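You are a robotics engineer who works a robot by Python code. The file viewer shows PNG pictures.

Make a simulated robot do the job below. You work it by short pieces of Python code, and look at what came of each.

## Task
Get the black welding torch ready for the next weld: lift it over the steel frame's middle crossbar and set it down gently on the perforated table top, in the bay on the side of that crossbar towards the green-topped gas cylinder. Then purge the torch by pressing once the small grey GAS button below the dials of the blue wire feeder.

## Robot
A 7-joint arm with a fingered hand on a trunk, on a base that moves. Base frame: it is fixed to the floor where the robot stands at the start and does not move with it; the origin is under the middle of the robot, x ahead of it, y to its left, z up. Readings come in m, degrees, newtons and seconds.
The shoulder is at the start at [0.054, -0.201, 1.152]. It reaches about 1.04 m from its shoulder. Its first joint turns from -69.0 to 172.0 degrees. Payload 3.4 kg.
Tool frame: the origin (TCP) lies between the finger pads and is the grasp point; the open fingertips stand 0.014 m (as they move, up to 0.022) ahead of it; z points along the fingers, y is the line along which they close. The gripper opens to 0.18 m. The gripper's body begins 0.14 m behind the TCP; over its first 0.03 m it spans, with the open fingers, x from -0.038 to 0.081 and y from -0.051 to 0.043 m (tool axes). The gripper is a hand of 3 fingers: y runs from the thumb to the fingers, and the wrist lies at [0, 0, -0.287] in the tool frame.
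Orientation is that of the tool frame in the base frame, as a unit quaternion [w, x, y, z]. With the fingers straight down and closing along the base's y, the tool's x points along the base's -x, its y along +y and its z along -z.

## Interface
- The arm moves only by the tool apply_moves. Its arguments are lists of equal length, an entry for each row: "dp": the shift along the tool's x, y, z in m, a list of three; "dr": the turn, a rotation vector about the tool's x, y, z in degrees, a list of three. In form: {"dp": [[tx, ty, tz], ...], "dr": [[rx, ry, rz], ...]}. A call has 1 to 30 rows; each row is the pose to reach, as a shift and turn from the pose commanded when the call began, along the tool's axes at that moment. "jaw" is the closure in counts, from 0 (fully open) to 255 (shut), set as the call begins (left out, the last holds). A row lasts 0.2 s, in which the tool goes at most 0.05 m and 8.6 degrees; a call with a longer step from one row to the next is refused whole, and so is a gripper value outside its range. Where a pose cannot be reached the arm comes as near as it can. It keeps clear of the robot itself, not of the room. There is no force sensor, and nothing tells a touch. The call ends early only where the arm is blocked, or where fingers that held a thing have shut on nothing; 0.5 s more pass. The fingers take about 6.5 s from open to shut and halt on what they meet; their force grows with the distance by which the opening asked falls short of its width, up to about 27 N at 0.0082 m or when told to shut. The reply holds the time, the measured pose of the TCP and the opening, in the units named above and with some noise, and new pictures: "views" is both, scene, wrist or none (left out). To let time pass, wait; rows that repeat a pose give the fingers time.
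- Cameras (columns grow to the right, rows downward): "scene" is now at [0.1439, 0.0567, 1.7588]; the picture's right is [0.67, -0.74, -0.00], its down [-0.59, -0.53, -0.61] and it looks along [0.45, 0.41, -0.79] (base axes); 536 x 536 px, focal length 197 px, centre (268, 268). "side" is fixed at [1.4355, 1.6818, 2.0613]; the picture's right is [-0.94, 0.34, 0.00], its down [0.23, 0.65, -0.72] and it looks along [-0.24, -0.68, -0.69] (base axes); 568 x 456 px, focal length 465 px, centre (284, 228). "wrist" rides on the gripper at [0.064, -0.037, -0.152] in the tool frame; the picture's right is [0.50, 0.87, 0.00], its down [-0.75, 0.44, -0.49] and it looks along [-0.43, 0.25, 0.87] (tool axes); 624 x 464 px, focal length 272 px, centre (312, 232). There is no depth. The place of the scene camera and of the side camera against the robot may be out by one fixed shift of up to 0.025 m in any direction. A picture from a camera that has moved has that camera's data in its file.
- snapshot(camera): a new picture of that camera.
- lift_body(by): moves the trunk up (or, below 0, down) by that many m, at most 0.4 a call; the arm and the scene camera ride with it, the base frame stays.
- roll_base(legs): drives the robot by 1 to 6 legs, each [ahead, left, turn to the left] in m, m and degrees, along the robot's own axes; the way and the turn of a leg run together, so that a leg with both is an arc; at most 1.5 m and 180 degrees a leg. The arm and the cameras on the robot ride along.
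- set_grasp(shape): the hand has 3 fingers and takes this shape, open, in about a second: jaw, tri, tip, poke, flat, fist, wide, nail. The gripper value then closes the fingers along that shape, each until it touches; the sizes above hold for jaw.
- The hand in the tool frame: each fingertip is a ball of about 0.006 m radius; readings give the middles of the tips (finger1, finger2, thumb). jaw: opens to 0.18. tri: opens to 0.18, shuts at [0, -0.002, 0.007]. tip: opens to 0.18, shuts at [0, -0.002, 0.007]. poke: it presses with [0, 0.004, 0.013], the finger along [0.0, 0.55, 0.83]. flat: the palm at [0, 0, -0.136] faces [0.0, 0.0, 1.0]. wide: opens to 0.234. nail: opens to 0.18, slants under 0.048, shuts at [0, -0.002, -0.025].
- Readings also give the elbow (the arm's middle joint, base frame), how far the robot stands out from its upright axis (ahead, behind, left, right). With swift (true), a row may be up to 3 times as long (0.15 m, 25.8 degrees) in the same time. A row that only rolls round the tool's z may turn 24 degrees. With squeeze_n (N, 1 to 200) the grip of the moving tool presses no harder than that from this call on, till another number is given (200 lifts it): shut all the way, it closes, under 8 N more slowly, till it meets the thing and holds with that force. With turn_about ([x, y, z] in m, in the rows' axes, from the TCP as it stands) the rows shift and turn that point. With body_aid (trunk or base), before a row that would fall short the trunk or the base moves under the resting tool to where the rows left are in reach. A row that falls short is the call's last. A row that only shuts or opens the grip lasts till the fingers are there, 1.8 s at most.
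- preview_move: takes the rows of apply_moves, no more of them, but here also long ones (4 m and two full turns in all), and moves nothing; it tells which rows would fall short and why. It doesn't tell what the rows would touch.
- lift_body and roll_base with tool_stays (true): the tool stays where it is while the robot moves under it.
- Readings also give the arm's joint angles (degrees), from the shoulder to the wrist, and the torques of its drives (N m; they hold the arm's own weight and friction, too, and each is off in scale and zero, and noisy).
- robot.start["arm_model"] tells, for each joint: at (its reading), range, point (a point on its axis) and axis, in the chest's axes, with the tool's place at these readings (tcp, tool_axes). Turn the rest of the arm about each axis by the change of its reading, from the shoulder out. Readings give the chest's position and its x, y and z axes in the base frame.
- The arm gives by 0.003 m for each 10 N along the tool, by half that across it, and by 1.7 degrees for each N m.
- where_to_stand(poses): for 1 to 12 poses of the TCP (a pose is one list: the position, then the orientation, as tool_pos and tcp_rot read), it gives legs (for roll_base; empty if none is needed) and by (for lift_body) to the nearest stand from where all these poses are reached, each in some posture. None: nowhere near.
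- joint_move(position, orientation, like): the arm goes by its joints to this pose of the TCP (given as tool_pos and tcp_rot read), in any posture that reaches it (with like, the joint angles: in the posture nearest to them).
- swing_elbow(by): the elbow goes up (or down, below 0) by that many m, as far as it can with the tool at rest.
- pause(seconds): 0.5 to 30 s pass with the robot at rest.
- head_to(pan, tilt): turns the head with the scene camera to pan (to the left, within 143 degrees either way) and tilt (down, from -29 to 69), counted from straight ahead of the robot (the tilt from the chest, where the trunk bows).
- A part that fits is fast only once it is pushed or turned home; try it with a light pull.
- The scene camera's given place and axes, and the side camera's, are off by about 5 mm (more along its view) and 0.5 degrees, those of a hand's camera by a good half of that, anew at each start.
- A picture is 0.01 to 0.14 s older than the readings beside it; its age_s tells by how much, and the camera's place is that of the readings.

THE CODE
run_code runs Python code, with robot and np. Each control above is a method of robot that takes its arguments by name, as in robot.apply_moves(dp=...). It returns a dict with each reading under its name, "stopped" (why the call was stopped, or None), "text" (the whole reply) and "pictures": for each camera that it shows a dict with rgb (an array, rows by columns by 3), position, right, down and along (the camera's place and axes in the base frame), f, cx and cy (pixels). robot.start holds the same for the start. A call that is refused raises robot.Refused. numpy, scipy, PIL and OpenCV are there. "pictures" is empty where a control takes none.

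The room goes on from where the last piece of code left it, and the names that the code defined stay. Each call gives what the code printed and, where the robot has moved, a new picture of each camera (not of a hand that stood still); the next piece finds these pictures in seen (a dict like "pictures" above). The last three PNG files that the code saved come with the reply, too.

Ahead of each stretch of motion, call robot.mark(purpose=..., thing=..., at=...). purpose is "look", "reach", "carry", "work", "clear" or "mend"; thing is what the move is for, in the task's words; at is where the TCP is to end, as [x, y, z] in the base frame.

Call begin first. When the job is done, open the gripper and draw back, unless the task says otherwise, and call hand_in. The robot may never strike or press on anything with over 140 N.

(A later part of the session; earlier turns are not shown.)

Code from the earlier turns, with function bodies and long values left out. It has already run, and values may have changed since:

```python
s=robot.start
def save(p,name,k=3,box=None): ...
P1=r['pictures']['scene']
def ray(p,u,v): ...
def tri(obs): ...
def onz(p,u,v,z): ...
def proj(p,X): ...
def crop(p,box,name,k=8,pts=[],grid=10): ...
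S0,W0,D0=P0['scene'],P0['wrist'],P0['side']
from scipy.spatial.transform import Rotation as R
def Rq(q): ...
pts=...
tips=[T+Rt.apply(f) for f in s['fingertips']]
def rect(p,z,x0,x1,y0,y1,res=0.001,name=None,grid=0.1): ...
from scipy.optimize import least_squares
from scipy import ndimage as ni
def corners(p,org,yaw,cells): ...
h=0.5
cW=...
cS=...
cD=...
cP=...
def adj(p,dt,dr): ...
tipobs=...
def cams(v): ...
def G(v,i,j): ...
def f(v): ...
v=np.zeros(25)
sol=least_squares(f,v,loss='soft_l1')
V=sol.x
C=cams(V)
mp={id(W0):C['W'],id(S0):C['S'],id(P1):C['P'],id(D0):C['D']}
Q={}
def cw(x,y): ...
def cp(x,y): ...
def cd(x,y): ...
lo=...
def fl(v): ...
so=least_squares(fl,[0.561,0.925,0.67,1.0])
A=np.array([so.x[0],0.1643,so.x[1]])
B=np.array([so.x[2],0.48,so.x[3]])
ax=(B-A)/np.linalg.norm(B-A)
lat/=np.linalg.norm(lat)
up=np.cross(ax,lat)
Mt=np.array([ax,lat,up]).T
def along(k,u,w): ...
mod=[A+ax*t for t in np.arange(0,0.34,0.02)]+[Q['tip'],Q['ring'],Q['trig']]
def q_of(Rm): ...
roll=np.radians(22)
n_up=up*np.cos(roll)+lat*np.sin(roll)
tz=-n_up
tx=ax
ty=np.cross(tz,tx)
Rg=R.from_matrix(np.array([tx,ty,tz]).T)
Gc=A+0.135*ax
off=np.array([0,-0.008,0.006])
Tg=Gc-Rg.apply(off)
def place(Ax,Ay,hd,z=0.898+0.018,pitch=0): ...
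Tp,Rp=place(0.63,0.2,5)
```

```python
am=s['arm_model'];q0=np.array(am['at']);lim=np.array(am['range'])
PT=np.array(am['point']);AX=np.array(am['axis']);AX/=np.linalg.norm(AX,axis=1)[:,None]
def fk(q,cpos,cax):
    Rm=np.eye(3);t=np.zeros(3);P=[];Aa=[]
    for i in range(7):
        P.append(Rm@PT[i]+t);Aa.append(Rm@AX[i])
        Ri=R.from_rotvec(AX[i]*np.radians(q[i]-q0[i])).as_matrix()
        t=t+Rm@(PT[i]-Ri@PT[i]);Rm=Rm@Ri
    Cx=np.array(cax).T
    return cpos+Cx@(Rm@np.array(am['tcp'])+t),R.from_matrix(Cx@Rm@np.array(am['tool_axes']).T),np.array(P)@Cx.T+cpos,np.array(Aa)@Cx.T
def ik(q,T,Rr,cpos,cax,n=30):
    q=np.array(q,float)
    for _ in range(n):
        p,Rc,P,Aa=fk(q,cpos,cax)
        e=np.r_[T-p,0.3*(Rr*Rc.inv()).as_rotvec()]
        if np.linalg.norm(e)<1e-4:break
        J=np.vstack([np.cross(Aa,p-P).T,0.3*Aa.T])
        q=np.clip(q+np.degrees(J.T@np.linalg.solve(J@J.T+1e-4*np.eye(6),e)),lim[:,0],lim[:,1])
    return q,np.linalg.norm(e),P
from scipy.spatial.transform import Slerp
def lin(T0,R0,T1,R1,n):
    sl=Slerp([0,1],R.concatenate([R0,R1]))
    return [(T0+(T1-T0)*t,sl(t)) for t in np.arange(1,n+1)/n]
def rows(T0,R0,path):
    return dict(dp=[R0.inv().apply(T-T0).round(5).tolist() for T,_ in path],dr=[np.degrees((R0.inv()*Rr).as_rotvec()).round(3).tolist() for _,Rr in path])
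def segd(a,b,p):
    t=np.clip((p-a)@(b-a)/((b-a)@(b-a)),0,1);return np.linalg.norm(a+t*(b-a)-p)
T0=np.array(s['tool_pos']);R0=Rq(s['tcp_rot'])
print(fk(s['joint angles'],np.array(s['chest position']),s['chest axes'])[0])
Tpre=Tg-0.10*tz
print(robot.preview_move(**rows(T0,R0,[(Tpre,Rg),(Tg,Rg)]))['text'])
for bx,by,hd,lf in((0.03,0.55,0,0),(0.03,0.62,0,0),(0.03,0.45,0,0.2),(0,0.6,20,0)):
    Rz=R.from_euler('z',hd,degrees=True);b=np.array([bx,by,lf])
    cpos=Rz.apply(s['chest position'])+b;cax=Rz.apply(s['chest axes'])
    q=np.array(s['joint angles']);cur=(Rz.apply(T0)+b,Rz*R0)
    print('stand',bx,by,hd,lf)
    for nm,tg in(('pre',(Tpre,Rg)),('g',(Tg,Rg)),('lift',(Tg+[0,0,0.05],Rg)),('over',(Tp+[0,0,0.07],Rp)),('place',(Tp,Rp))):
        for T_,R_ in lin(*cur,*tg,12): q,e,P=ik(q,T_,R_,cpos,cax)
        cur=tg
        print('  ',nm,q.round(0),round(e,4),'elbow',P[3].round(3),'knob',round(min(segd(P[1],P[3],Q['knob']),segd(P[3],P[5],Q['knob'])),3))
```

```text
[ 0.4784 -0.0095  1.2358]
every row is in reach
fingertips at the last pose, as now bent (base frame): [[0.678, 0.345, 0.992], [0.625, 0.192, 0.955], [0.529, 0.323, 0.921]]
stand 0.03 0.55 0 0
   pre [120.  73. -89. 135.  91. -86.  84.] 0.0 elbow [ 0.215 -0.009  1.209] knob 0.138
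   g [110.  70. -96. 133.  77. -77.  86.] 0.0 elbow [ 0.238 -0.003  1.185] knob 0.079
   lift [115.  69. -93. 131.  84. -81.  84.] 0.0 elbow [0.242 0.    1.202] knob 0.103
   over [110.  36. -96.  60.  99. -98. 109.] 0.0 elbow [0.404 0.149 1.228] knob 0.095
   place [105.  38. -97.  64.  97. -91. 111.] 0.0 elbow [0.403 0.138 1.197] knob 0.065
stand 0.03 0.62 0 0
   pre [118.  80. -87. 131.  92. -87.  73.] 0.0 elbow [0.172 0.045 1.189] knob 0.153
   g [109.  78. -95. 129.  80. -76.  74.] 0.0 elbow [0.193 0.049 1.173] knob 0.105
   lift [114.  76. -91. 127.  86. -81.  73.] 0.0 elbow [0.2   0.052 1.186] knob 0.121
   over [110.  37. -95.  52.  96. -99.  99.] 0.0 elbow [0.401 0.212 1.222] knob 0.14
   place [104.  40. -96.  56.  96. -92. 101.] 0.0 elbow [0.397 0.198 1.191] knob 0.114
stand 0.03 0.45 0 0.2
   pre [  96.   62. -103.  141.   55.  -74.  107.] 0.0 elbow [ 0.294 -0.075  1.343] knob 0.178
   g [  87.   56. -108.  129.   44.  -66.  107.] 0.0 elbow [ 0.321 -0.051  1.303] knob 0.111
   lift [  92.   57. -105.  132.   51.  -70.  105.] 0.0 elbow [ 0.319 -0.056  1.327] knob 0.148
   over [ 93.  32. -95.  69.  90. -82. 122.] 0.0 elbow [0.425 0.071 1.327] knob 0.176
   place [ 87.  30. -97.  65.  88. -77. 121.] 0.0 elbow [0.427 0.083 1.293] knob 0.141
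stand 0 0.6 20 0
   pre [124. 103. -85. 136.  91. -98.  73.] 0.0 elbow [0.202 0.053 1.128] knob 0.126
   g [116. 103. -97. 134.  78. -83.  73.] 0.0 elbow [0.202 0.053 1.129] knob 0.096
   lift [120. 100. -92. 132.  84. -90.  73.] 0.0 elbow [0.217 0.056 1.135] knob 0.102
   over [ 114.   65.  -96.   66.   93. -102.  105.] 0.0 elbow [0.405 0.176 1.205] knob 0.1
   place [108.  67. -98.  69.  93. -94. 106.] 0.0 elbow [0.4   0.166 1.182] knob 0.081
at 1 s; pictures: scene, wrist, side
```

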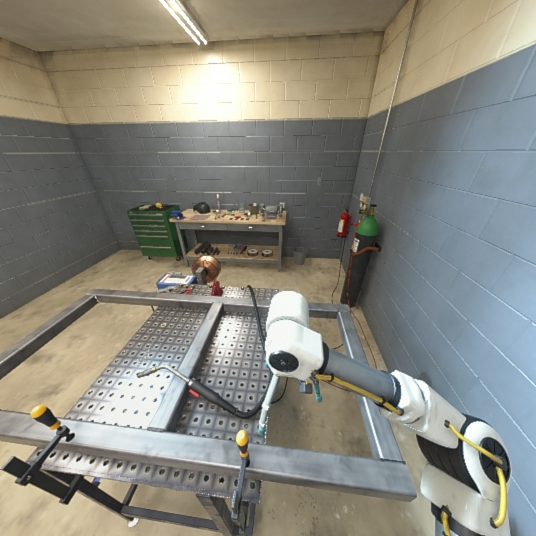

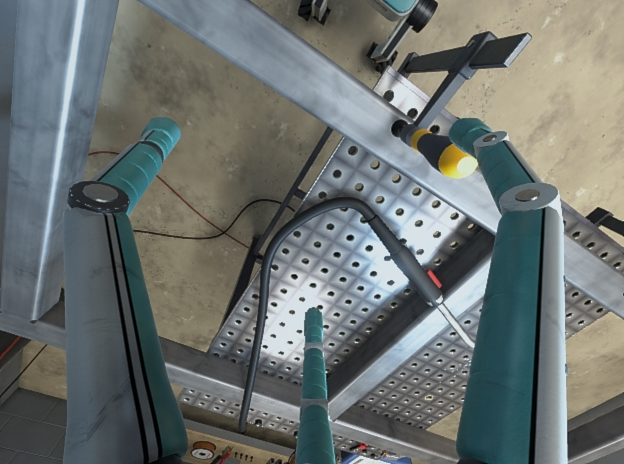

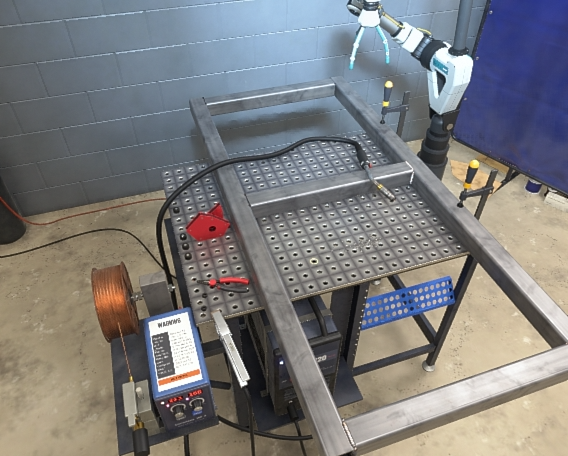

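```python
robot.mark(purpose="reach",thing="black welding torch",at=Tg.round(3).tolist())
r=robot.lift_body(by=0.15,tool_stays=True)
print(r['text'])
```

```text
t: 4.2
tool_pos: [0.4844, -0.0127, 1.2326]
tcp_rot: [-0.001, 0.0, 1.0, 0.0]
width: 0.1798
shape: jaw
fingertips: [[0.0832, 0.0469, 0.0076], [-0.0825, 0.0486, 0.0074], [-0.0003, -0.0956, 0.0075]]
joint angles: [111.5, 26.6, -80.1, 107.9, 114.1, -101.9, -4.5]
joint torques: [19.75, -0.53, 8.32, -3.99, -1.03, -0.01, -0.11]
elbow: [0.3545, -0.3448, 1.4367]
trunk travel left (down, up): [-0.41, 0.133]
robot x, y, heading: [-0.0012, -0.0022, 0.1]
stands out: [0.575, 0.256, 0.239, 0.418]
chest position: [0.0077, -0.0047, 1.3038]
chest axes: [[0.9999, 0.0, -0.0149], [0.0, 1.0, 0.0029], [0.0149, -0.0029, 0.9999]]
head pan, tilt: [5.1, 30.0]
at 4 s; pictures: scene, wrist, side
```

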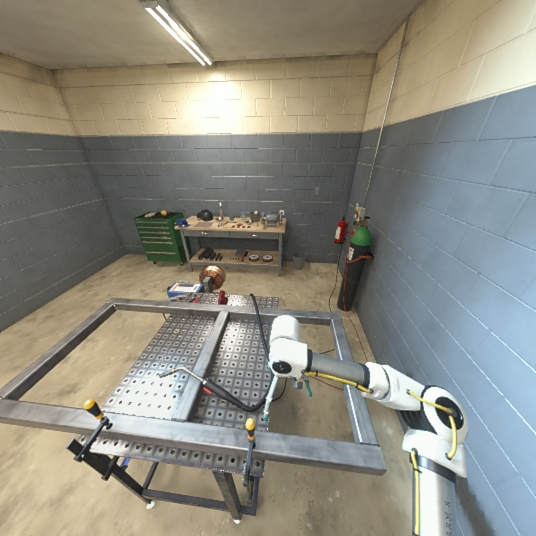

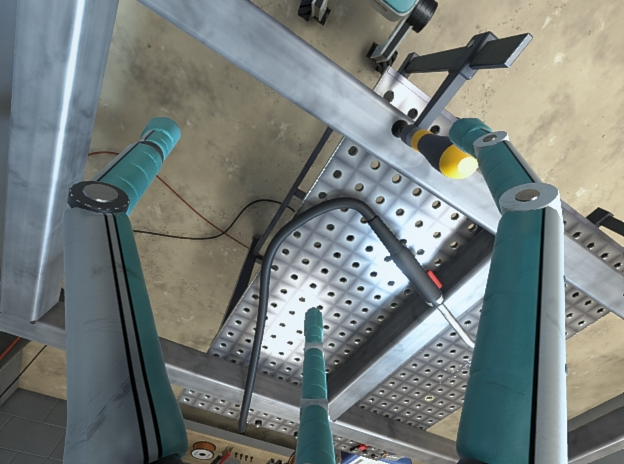

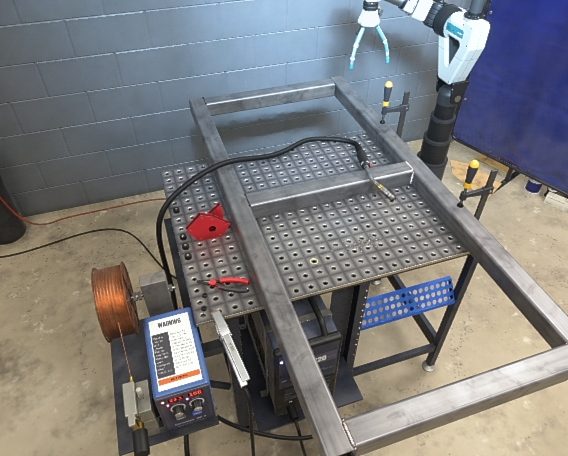

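```python
def fixS(p,hd=0): return adj(p,R.from_euler('z',hd,degrees=True).apply(V[10:13]+V[22:25]/2),V[13:16])
def fixD(p): return adj(p,V[16:19],V[19:22])
def fixW(p): return adj(p,np.zeros(3),V[7:10])
P2=fixS(seen['scene'])
crop(P2,(100,440,280,536),'a.png',8)
print(onz(P2,150,506,0.01),onz(P2,237.5,522,0.01),tri([(P2,150,506),(C['D'],1285/3,1103/3)]))
rect(P2,0.15,0.1,0.7,-0.1,1.0,name='b.png')
rect(C['W'],0.05,-0.1,0.5,-0.4,0.4,name='c.png')
```

```text
[0.3536 0.7856 0.01  ] [0.3392 0.2166 0.01  ] (array([ 0.3622,  0.7941, -0.0209]), array([0.0062, 0.0062]))
at 4 s; pictures: a.png, b.png, c.png
```

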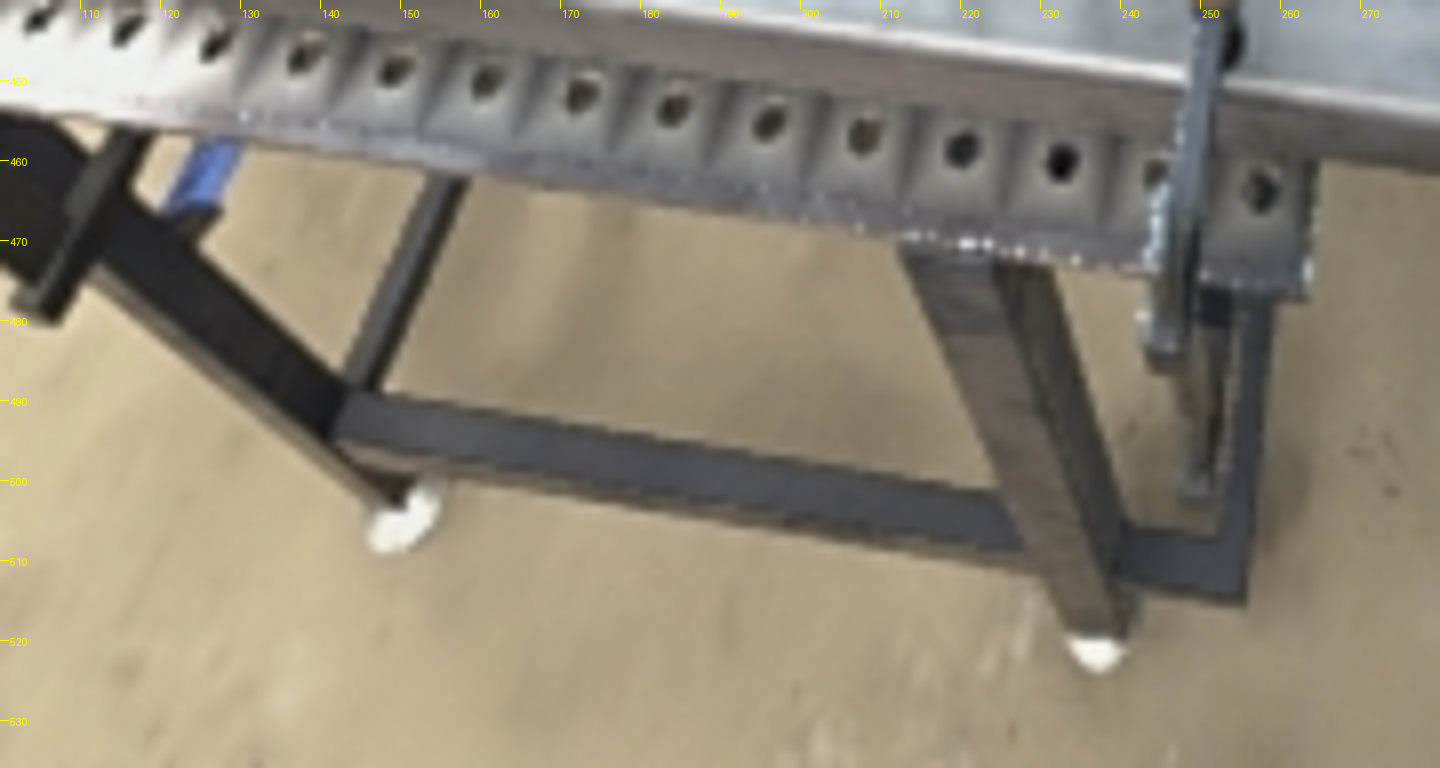

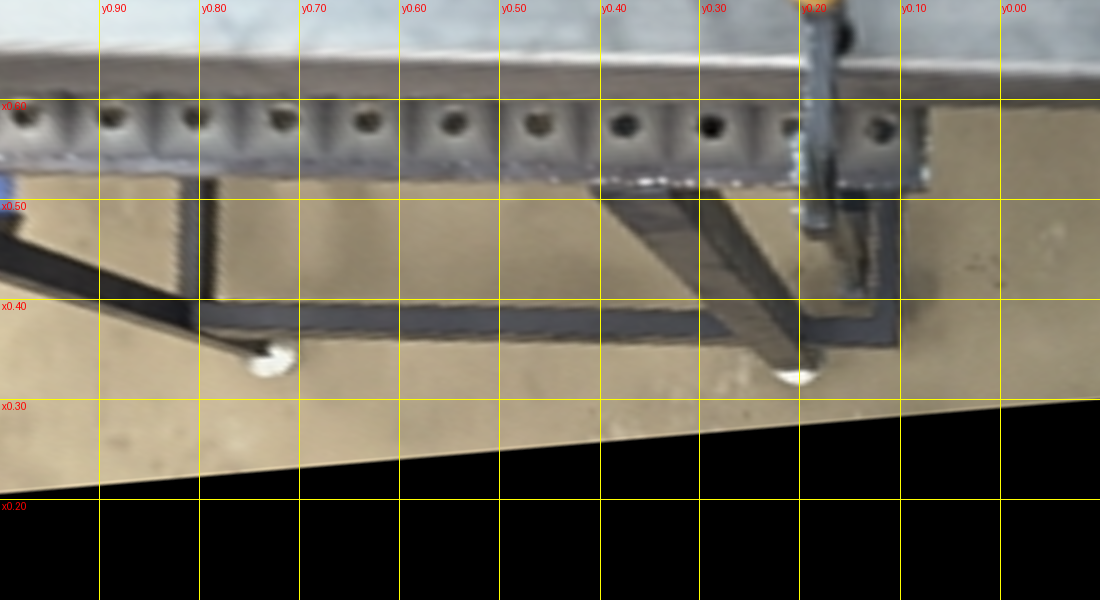

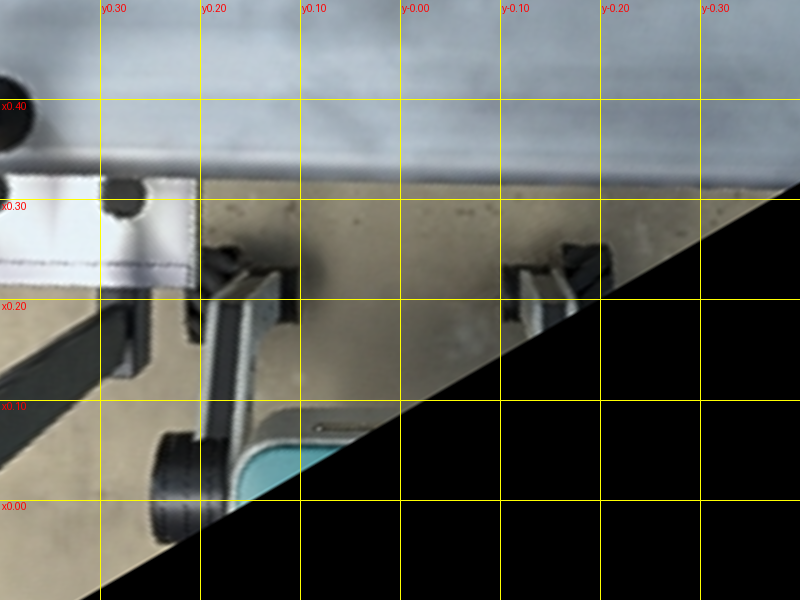

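```python
robot.mark(purpose="reach",thing="black welding torch",at=Tg.round(3).tolist())
r=robot.roll_base(legs=[[0.04,0.50,0]])
print(r['text'])
r=robot.head_to(pan=-15,tilt=55)
cpos=np.array(r['chest position']);cax=r['chest axes']
print(r['text'])
```

```text
t: 7.4
tool_pos: [0.5201, 0.4811, 1.234]
tcp_rot: [-0.001, -0.005, 1.0, 0.002]
width: 0.1798
shape: jaw
fingertips: [[0.0832, 0.0469, 0.0076], [-0.0825, 0.0486, 0.0074], [-0.0003, -0.0956, 0.0075]]
joint angles: [111.5, 27.0, -79.9, 108.0, 114.2, -101.9, -4.7]
joint torques: [19.91, -1.92, 8.43, -4.24, -0.92, 0.03, -0.13]
elbow: [0.393, 0.1477, 1.4344]
trunk travel left (down, up): [-0.41, 0.132]
robot x, y, heading: [0.0349, 0.4896, 0.7]
stands out: [0.576, 0.264, 0.261, 0.421]
chest position: [0.0438, 0.4879, 1.304]
chest axes: [[0.9998, 0.0101, -0.0151], [-0.0101, 0.9999, 0.0034], [0.0151, -0.0033, 0.9999]]
head pan, tilt: [5.1, 30.0]
t: 8.7
tool_pos: [0.5191, 0.4849, 1.2345]
tcp_rot: [0.0, -0.004, 1.0, 0.001]
width: 0.1798
shape: jaw
fingertips: [[0.0832, 0.0469, 0.0076], [-0.0825, 0.0486, 0.0074], [-0.0003, -0.0956, 0.0075]]
joint angles: [111.5, 26.6, -80.0, 107.9, 114.1, -101.9, -4.5]
joint torques: [20.04, -0.63, 8.47, -4.16, -0.93, -0.07, -0.16]
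elbow: [0.3949, 0.1508, 1.44]
trunk travel left (down, up): [-0.41, 0.132]
robot x, y, heading: [0.0341, 0.4941, 0.7]
stands out: [0.575, 0.264, 0.262, 0.418]
chest position: [0.0432, 0.4891, 1.3045]
chest axes: [[0.9998, 0.01, -0.015], [-0.01, 0.9999, 0.0029], [0.015, -0.0027, 0.9999]]
head pan, tilt: [-15.0, 54.9]
at 9 s; pictures: scene, wrist, side
```

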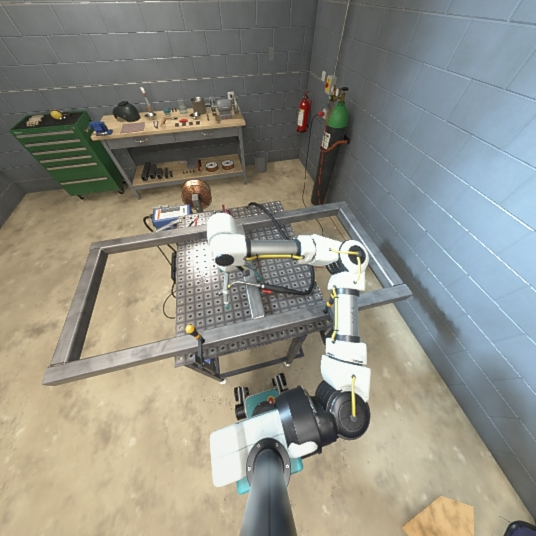

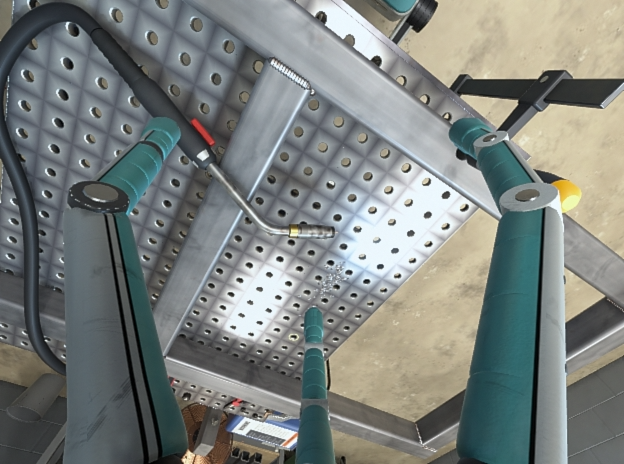

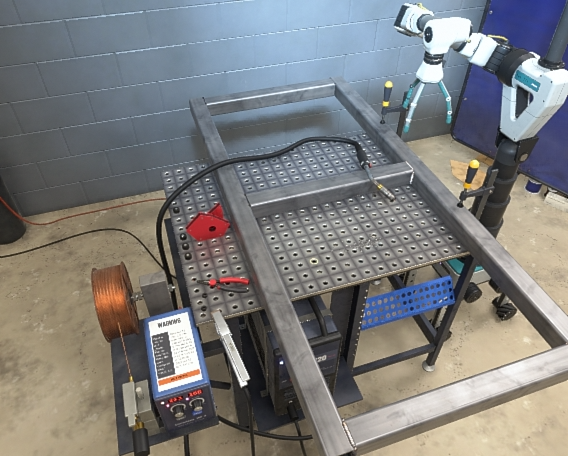

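```python
W1=fixW(seen['wrist'])
holes=[G(V,i,j) for i in range(2,10) for j in range(0,12)]
crop(W1,(40,0,360,260),'a.png',5,mod+holes)
def grasp(rolld,sg=0.135,off=off):
    rl=np.radians(rolld);tz=-(up*np.cos(rl)+lat*np.sin(rl));Rg=R.from_matrix(np.array([ax,np.cross(tz,ax),tz]).T)
    return A+sg*ax-Rg.apply(off),Rg
Tg,Rg=grasp(18);Tpre=Tg-0.09*Rg.apply([0,0,1])
def swivel(q,T,Rr,deg):
    q=np.array(q,float)
    for _ in range(abs(int(deg))):
        p,Rc,P,Aa=fk(q,cpos,cax);J=np.vstack([np.cross(Aa,p-P).T,0.3*Aa.T]);nv=np.linalg.svd(J)[2][-1]
        if (fk(q+nv,cpos,cax)[2][3,2]-P[3,2])*deg<0:nv=-nv
        q=ik(q+nv,T,Rr,cpos,cax)[0]
    return q
for sw in (0,30,60):
    q=np.array(r['joint angles']);cur=(np.array(r['tool_pos']),Rq(r['tcp_rot']))
    print('sw',sw)
    for nm,tg in(('pre',(Tpre,Rg)),('g',(Tg,Rg)),('lift',(Tg+[0,0,0.05],Rg)),('over',(Tp+[0,0,0.07],Rp)),('place',(Tp,Rp))):
        for T_,R_ in lin(*cur,*tg,12): q,e,P=ik(q,T_,R_,cpos,cax)
        if nm=='pre': q=swivel(q,*tg,sw);P=fk(q,cpos,cax)[2]
        cur=tg
        print('  ',nm,q.round(0),round(e,4),'elbow',P[3].round(3),'knob',round(min(segd(P[1],P[3],Q['knob']),segd(P[3],P[5],Q['knob']),segd(P[4],P[5],Q['knob'])),3))
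```

```text
sw 0
   pre [ 95.  66. -97. 133.  71. -74.  92.] 0.0 elbow [ 0.251 -0.044  1.314] knob 0.162
   g [  86.   61. -102.  125.   61.  -66.   93.] 0.0001 elbow [ 0.279 -0.027  1.282] knob 0.099
   lift [ 91.  61. -99. 127.  67. -70.  92.] 0.0 elbow [ 0.276 -0.029  1.302] knob 0.135
   over [ 91.  32. -95.  60.  92. -86. 114.] 0.0 elbow [0.407 0.12  1.302] knob 0.153
   place [ 85.  30. -96.  57.  91. -80. 113.] 0.0 elbow [0.409 0.129 1.269] knob 0.122
sw 30
   pre [ 113.   64. -118.  133.   73.  -65.   95.] 0.0 elbow [ 0.251 -0.039  1.366] knob 0.184
   g [ 103.   58. -122.  126.   62.  -57.   98.] 0.0001 elbow [ 0.289 -0.019  1.338] knob 0.126
   lift [ 109.   59. -120.  127.   70.  -61.   95.] 0.0 elbow [ 0.28  -0.022  1.359] knob 0.163
   over [  99.   30. -112.   59.  106.  -78.  112.] 0.0001 elbow [0.41  0.13  1.342] knob 0.193
   place [  93.   28. -113.   57.  104.  -73.  111.] 0.0 elbow [0.416 0.139 1.306] knob 0.159
sw 60
   pre [ 130.   58. -139.  133.   75.  -54.   98.] 0.0 elbow [ 0.251 -0.021  1.429] knob 0.207
   g [ 118.   52. -140.  126.   63.  -47.  104.] 0.0 elbow [0.3   0.003 1.397] knob 0.153
   lift [ 124.   53. -139.  127.   72.  -50.   99.] 0.0 elbow [0.285 0.    1.422] knob 0.19
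   over [ 105.   26. -126.   58.  118.  -72.  109.] 0.0001 elbow [0.413 0.149 1.372] knob 0.223
   place [  98.   25. -127.   56.  116.  -67.  109.] 0.0 elbow [0.422 0.157 1.333] knob 0.189
at 9 s; pictures: a.png
```

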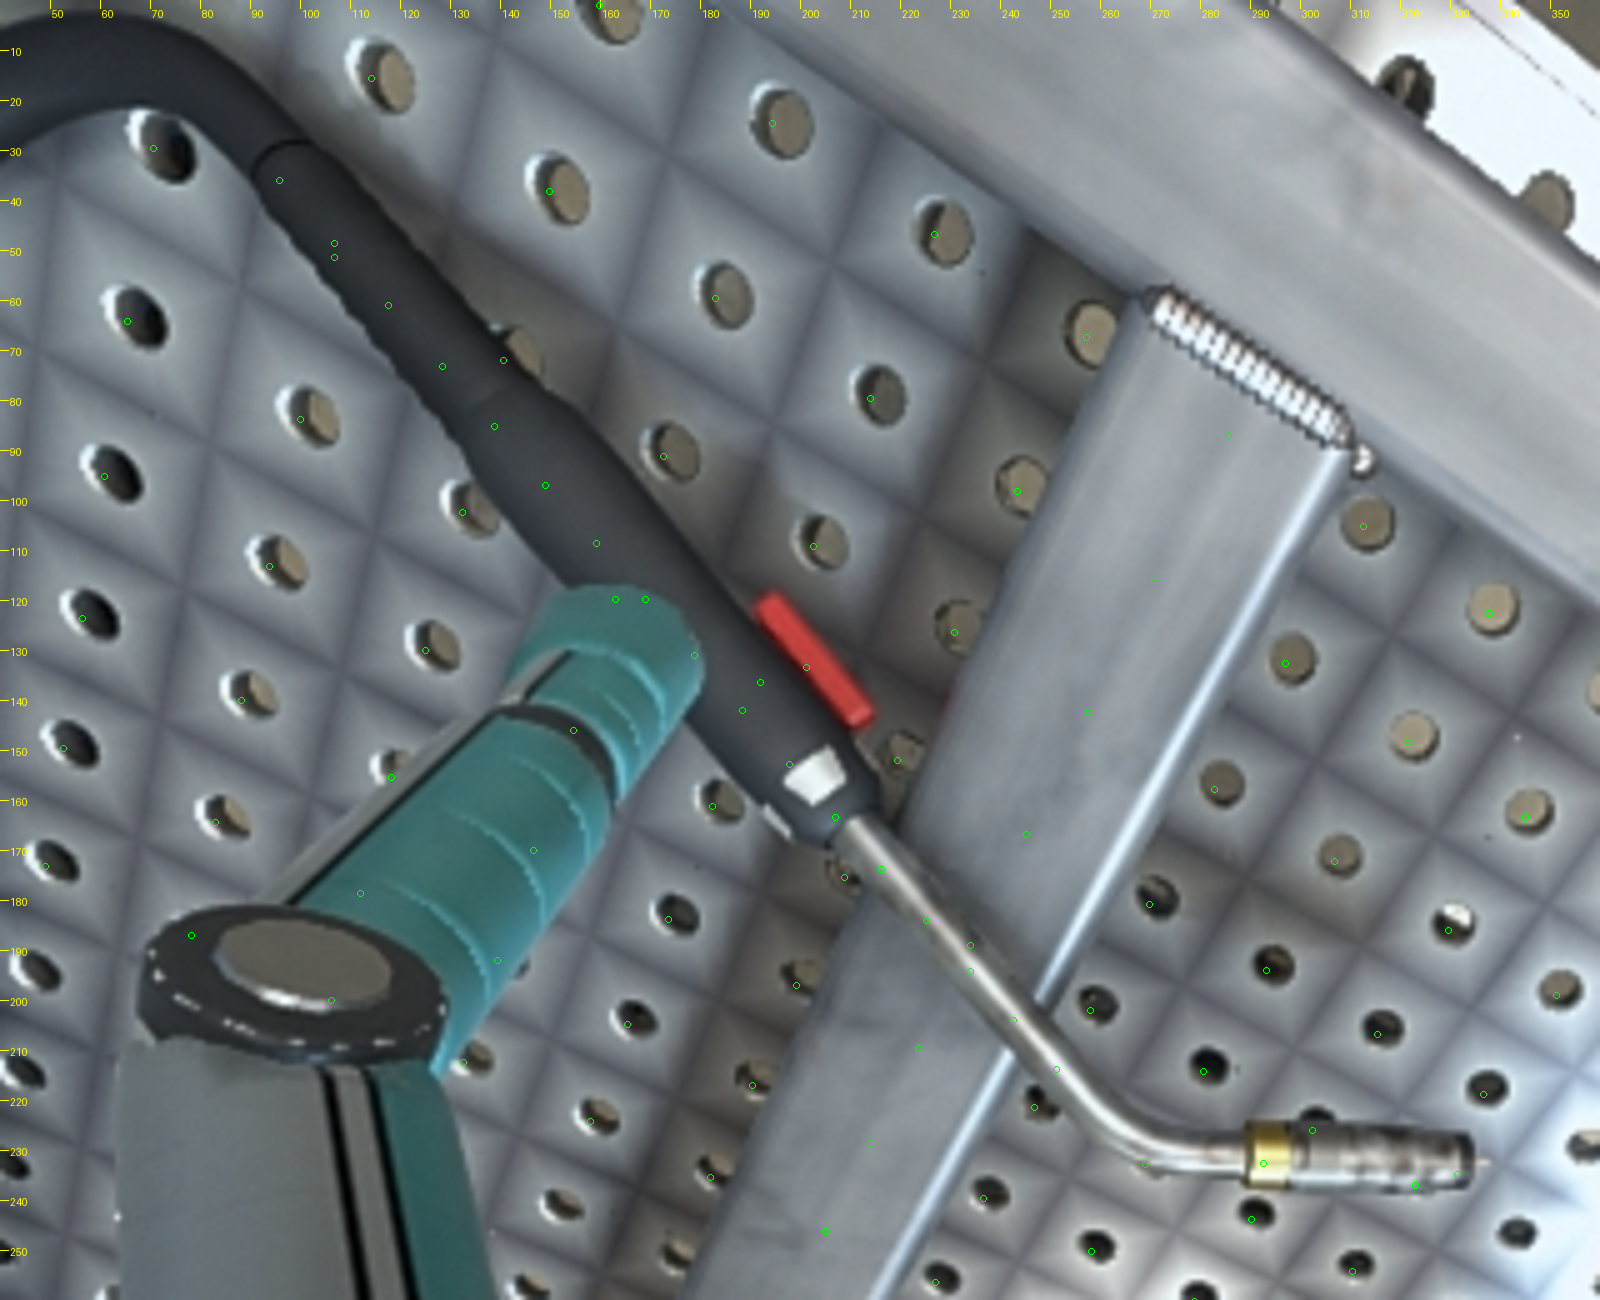

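```python
Tpre=Tg-0.12*Rg.apply([0,0,1])
qpre,e,P=ik([130,58,-135,133,75,-55,98],Tpre,Rg,cpos,cax);print(qpre,e)
qa=np.array(r['joint angles'])
ok=True
for t in np.linspace(0,1,9):
    p,Rc,P,_=fk(qa+(qpre-qa)*t,cpos,cax);ft=p+Rc.apply(r['fingertips'])
    d=min(segd(P[3],P[5],Q['knob']),segd(P[5],p,Q['knob']))
    print(p.round(3),ft[:,2].min().round(3),round(d,3)); ok&=(d>0.15 and ft[:,2].min()>1.0)
if ok:
    robot.mark(purpose="reach",thing="black welding torch",at=Tg.round(3).tolist())
    r=robot.joint_move(position=Tpre.tolist(),orientation=q_of(Rg),like=qpre.tolist())
    print(r['text'])
```

```text
[ 132.878    60.2736 -135.7374  135.1203   79.1748  -58.5261   95.4204] 3.3989998882385965e-06
[0.515 0.488 1.236] 1.228 0.292
[0.541 0.458 1.216] 1.202 0.296
[0.563 0.425 1.197] 1.181 0.301
[0.579 0.391 1.178] 1.158 0.305
[0.589 0.358 1.159] 1.132 0.302
[0.593 0.328 1.138] 1.105 0.291
[0.59  0.303 1.117] 1.079 0.265
[0.581 0.284 1.095] 1.056 0.235
[0.566 0.274 1.074] 1.038 0.206
t: 11.6
tool_pos: [0.5663, 0.2731, 1.0722]
tcp_rot: [0.063, 0.808, 0.557, 0.179]
width: 0.1798
shape: jaw
fingertips: [[0.0832, 0.0469, 0.0076], [-0.0825, 0.0486, 0.0074], [-0.0003, -0.0956, 0.0075]]
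joint angles: [129.5, 61.4, -131.3, 135.7, 78.4, -61.2, 95.8]
joint torques: [13.52, -7.34, 8.12, -2.93, -1.06, 0.04, -0.2]
elbow: [0.2402, -0.034, 1.4163]
trunk travel left (down, up): [-0.41, 0.132]
robot x, y, heading: [0.034, 0.4942, 0.7]
stands out: [0.611, 0.267, 0.261, 0.613]
chest position: [0.0423, 0.4869, 1.3036]
chest axes: [[0.9998, 0.01, -0.0142], [-0.0099, 0.9999, 0.005], [0.0143, -0.0048, 0.9999]]
head pan, tilt: [-15.0, 54.9]
at 12 s; pictures: scene, wrist, side
```

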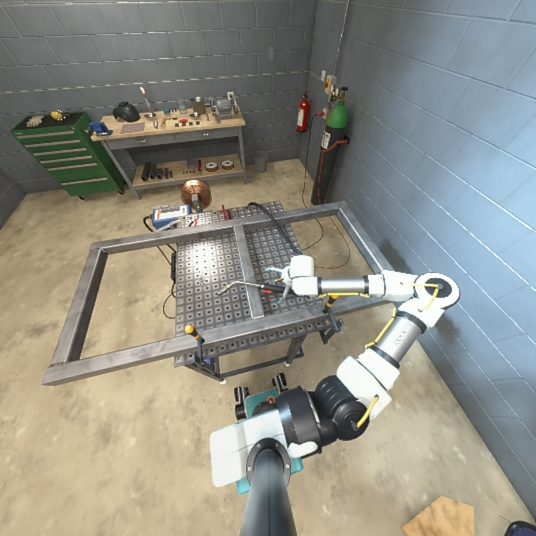

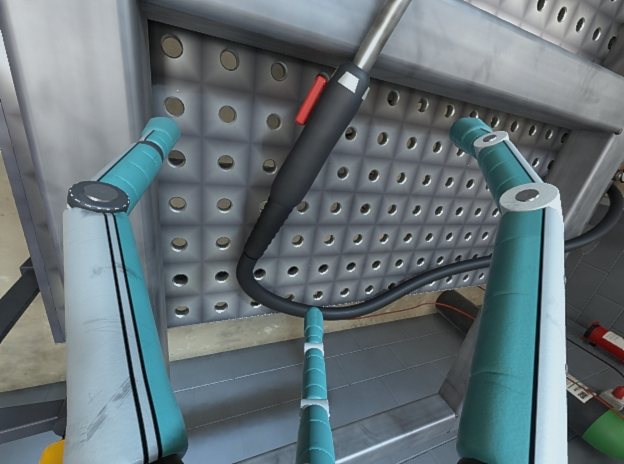

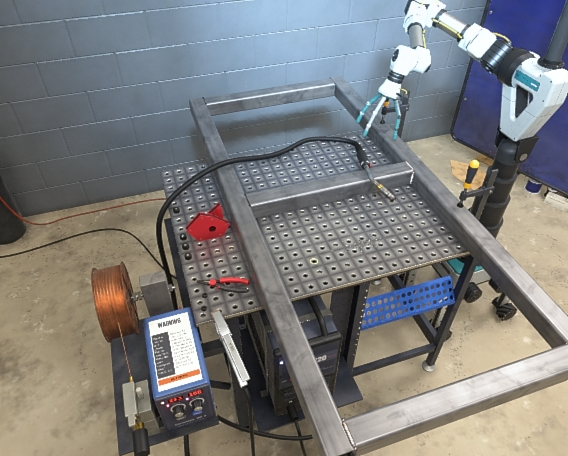

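```python
W2=fixW(seen['wrist'])
def outline(p,A,ax,rad=0.018,ss=np.arange(0.1,0.21,0.02)):
    o=[]
    for t in ss:
        c=A+ax*t;n=np.cross(ax,c-p['position']);n/=np.linalg.norm(n);o+=[c+rad*n,c-rad*n]
    return o
crop(W2,(200,0,440,300),'a.png',5,mod+outline(W2,A,ax)+holes)
print(Tpre,q_of(Rg))
```

```text
[0.5659 0.2737 1.0736] [0.06345897238053218, 0.8094720256972622, 0.5556376654209223, 0.17887085621633533]
at 12 s; pictures: a.png
```

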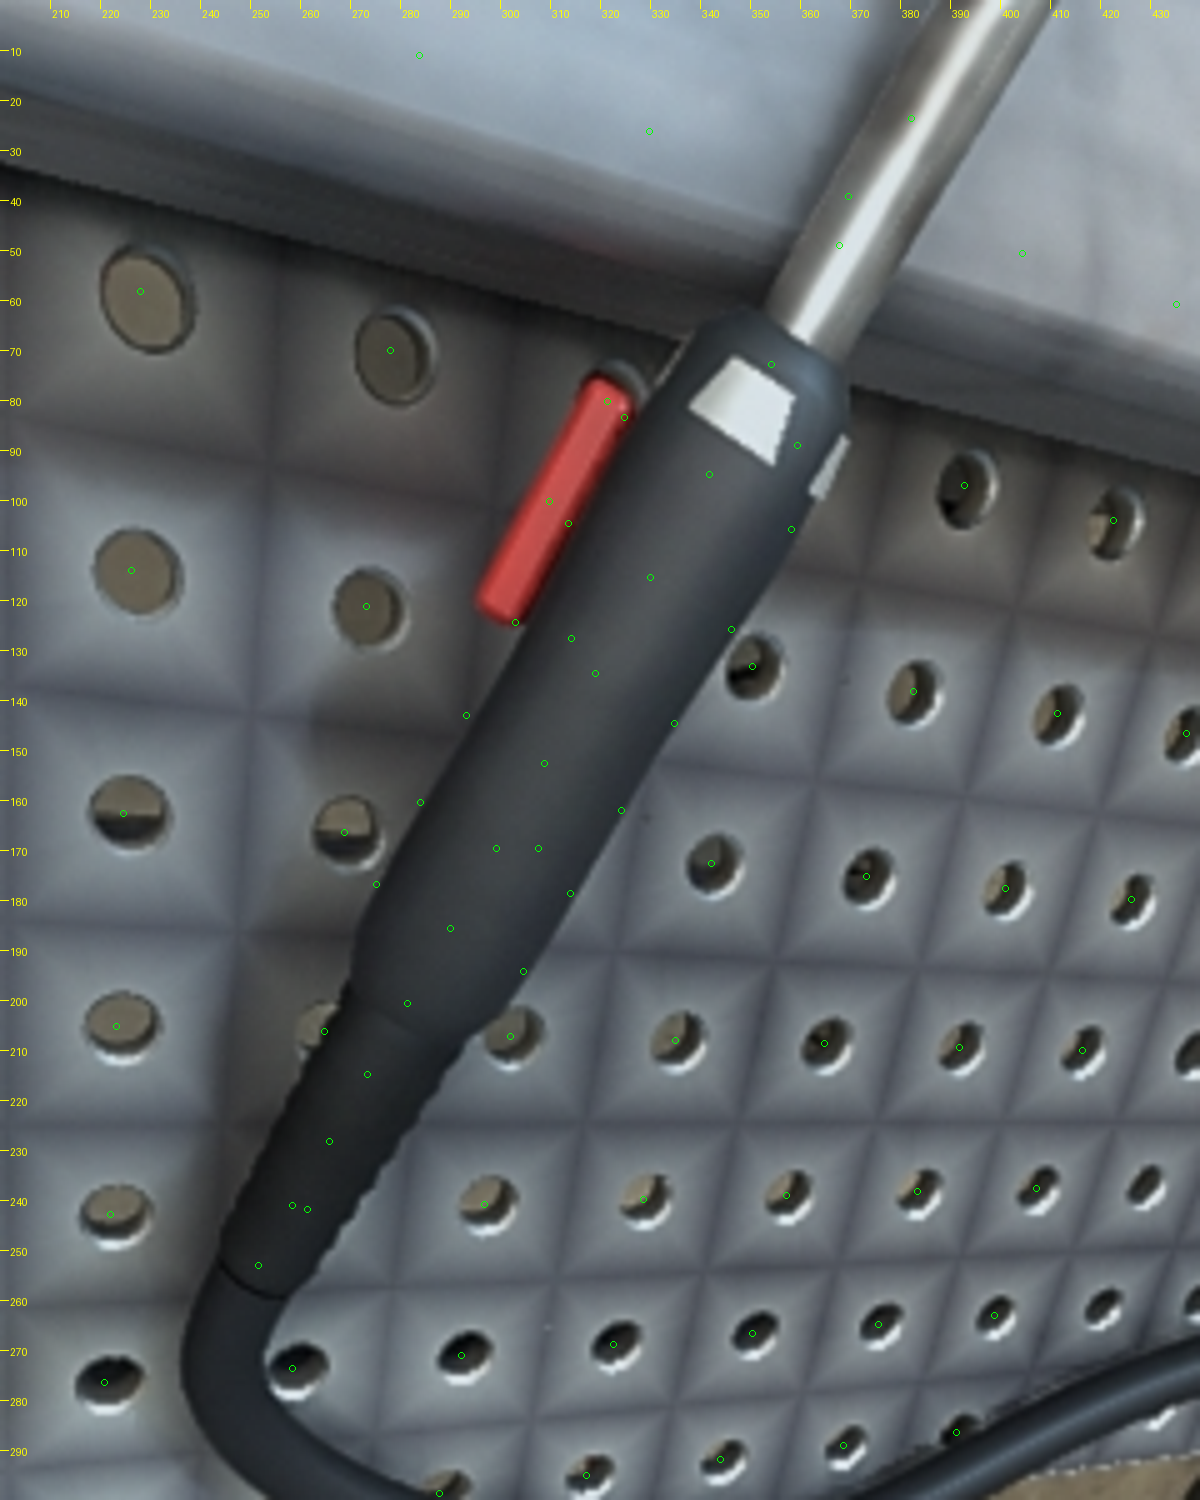

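```python
def ease(n):
    t=np.arange(1,n+1)/n;return 0.5*t+0.5*(3*t*t-2*t**3)
def line(T0,R0,T1,R1,n):
    sl=Slerp([0,1],R.concatenate([R0,R1]))
    return [(T0+(T1-T0)*t,sl(min(t,1))) for t in ease(n)]
cmd=(Tpre,Rg)
def go(path,**kw):
    global cmd,r
    r=robot.apply_moves(**rows(*cmd,path),**kw)
    cmd=path[-1]
    print(r['text']);print('stopped',r['stopped'],'err',np.array(r['tool_pos'])-cmd[0],np.degrees((Rq(r['tcp_rot'])*cmd[1].inv()).as_rotvec()))
    return r
Tg2=Tg+Rg.apply([-0.001,0.001,0])
robot.mark(purpose="reach",thing="black welding torch",at=Tg2.round(3).tolist())
go(line(*cmd,Tg2,Rg,12),jaw=135)
```

```text
t: 15.0
tool_pos: [0.6099, 0.2822, 0.9616]
tcp_rot: [0.063, 0.808, 0.557, 0.179]
width: 0.084
shape: jaw
fingertips: [[0.0416, 0.024, 0.0072], [-0.0419, 0.025, 0.0072], [0.0, -0.0491, 0.0072]]
joint angles: [104.4, 57.8, -122.9, 126.1, 62.1, -56.9, 98.7]
joint torques: [17.14, -2.82, 8.74, -0.79, -1.03, 0.01, -0.12]
elbow: [0.2901, -0.016, 1.3401]
joints allow a turn about the tool's z of: [80.0, -270.0]
trunk travel left (down, up): [-0.41, 0.132]
robot x, y, heading: [0.0341, 0.4941, 0.7]
stands out: [0.623, 0.266, 0.261, 0.598]
chest position: [0.0427, 0.4871, 1.3039]
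chest axes: [[0.9998, 0.0101, -0.0145], [-0.01, 0.9999, 0.0048], [0.0145, -0.0046, 0.9999]]
head pan, tilt: [-15.0, 54.9]
stopped None err [ 0.0002 -0.0017 -0.0007] [ 0.0122 -0.003   0.2305]
at 15 s; pictures: scene, wrist, side
```

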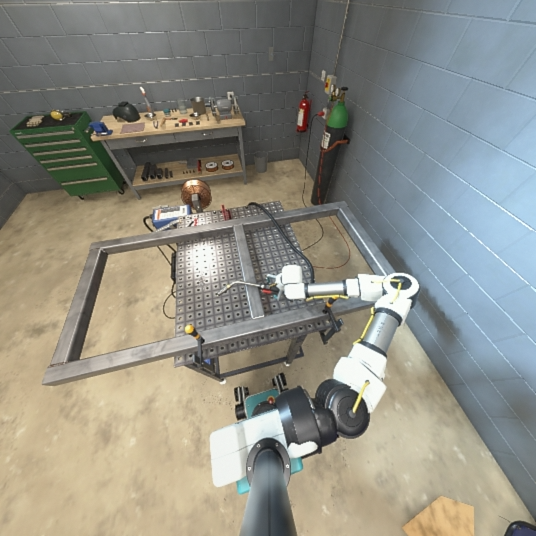

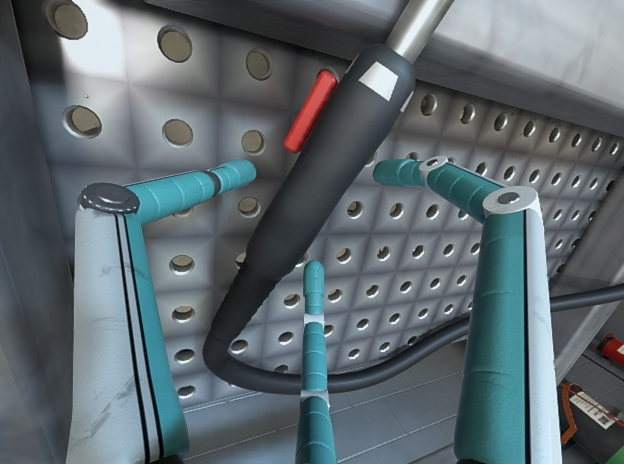

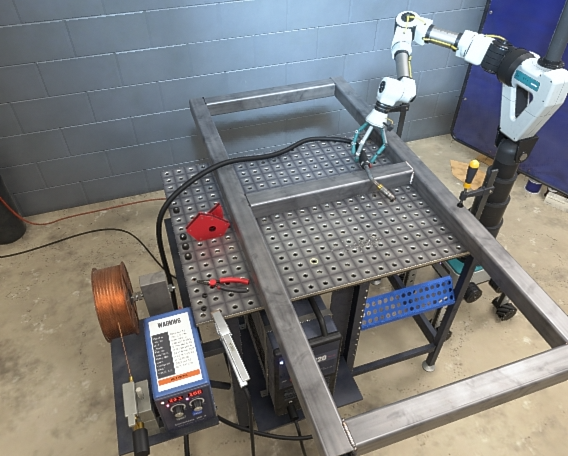

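```python
W3=fixW(seen['wrist'])
Tg3=Tg2+Rg.apply([0.002,0,0.003])
robot.mark(purpose="reach",thing="black welding torch",at=Tg3.round(3).tolist())
go([(Tg3,Rg)]*8,jaw=255)
```

```text
t: 17.2
tool_pos: [0.6115, 0.2869, 0.9607]
tcp_rot: [0.063, 0.809, 0.556, 0.18]
width: 0.049
shape: jaw
fingertips: [[0.0246, 0.0158, 0.0084], [-0.0287, 0.0164, 0.0067], [-0.0006, -0.0322, 0.0069]]
joint angles: [105.3, 57.0, -124.2, 126.0, 62.0, -56.2, 99.6]
joint torques: [15.43, -3.15, 7.27, -0.4, -0.51, -0.11, -0.15]
elbow: [0.294, -0.0171, 1.346]
joints allow a turn about the tool's z of: [80.0, -280.0]
trunk travel left (down, up): [-0.41, 0.132]
robot x, y, heading: [0.0341, 0.4941, 0.7]
stands out: [0.615, 0.266, 0.261, 0.595]
chest position: [0.044, 0.4855, 1.3038]
chest axes: [[0.9998, 0.0101, -0.0147], [-0.01, 0.9999, 0.0047], [0.0147, -0.0045, 0.9999]]
head pan, tilt: [-15.0, 54.9]
stopped None err [0.0001 0.0008 0.0008] [ 0.1036 -0.0826  0.0813]
at 17 s; pictures: scene, wrist, side
```

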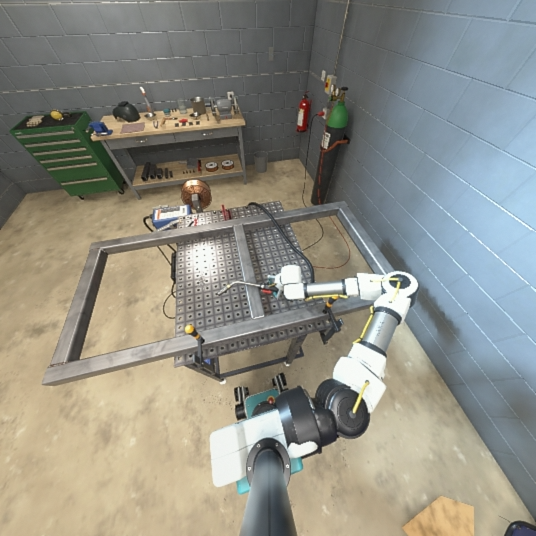

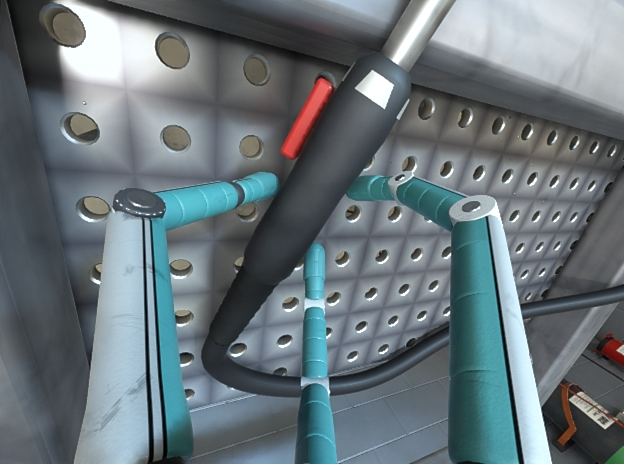

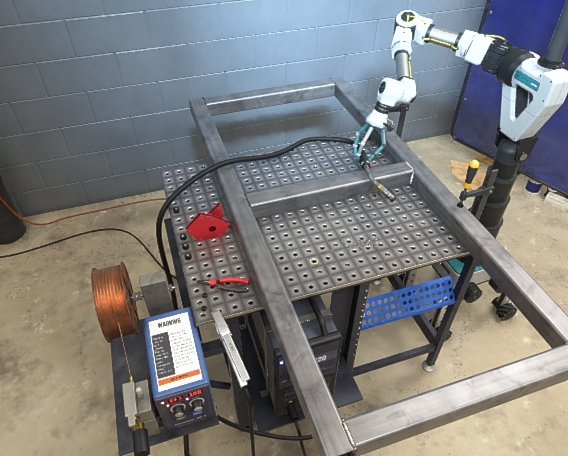

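```python
W4=fixW(seen['wrist']);r4=r
Rl=R.from_rotvec(ax*np.radians(14))*Rg
Tl=Tg3+np.array([0.008,0,0.055])
robot.mark(purpose="carry",thing="black welding torch",at=Tp.round(3).tolist())
go(line(*cmd,Tl,Rl,8))
save(robot.snapshot(camera='side')['pictures']['side'],'a.png',6,(230,70,450,230))
```

```text
t: 19.4
tool_pos: [0.621, 0.2851, 1.0154]
tcp_rot: [-0.036, 0.81, 0.575, 0.109]
width: 0.0003
shape: jaw
fingertips: [[-0.0023, -0.0015, 0.0056], [-0.0038, 0.0069, 0.0091], [-0.0002, -0.0097, 0.0094]]
joint angles: [111.9, 53.1, -118.0, 113.4, 96.3, -62.2, 76.6]
joint torques: [18.51, -4.83, 8.81, -2.98, -0.84, 0.22, -0.19]
elbow: [0.3074, 0.0056, 1.384]
joints allow a turn about the tool's z of: [100.0, -240.0]
trunk travel left (down, up): [-0.41, 0.132]
robot x, y, heading: [0.0341, 0.4941, 0.7]
stands out: [0.621, 0.266, 0.261, 0.58]
chest position: [0.0441, 0.4854, 1.3037]
chest axes: [[0.9998, 0.01, -0.0148], [-0.01, 0.9999, 0.0048], [0.0148, -0.0046, 0.9999]]
head pan, tilt: [-15.0, 54.9]
stopped None err [ 0.0016 -0.001   0.0005] [-0.0395  0.0768  0.2431]
at 19 s; pictures: scene, wrist, side, a.png
```

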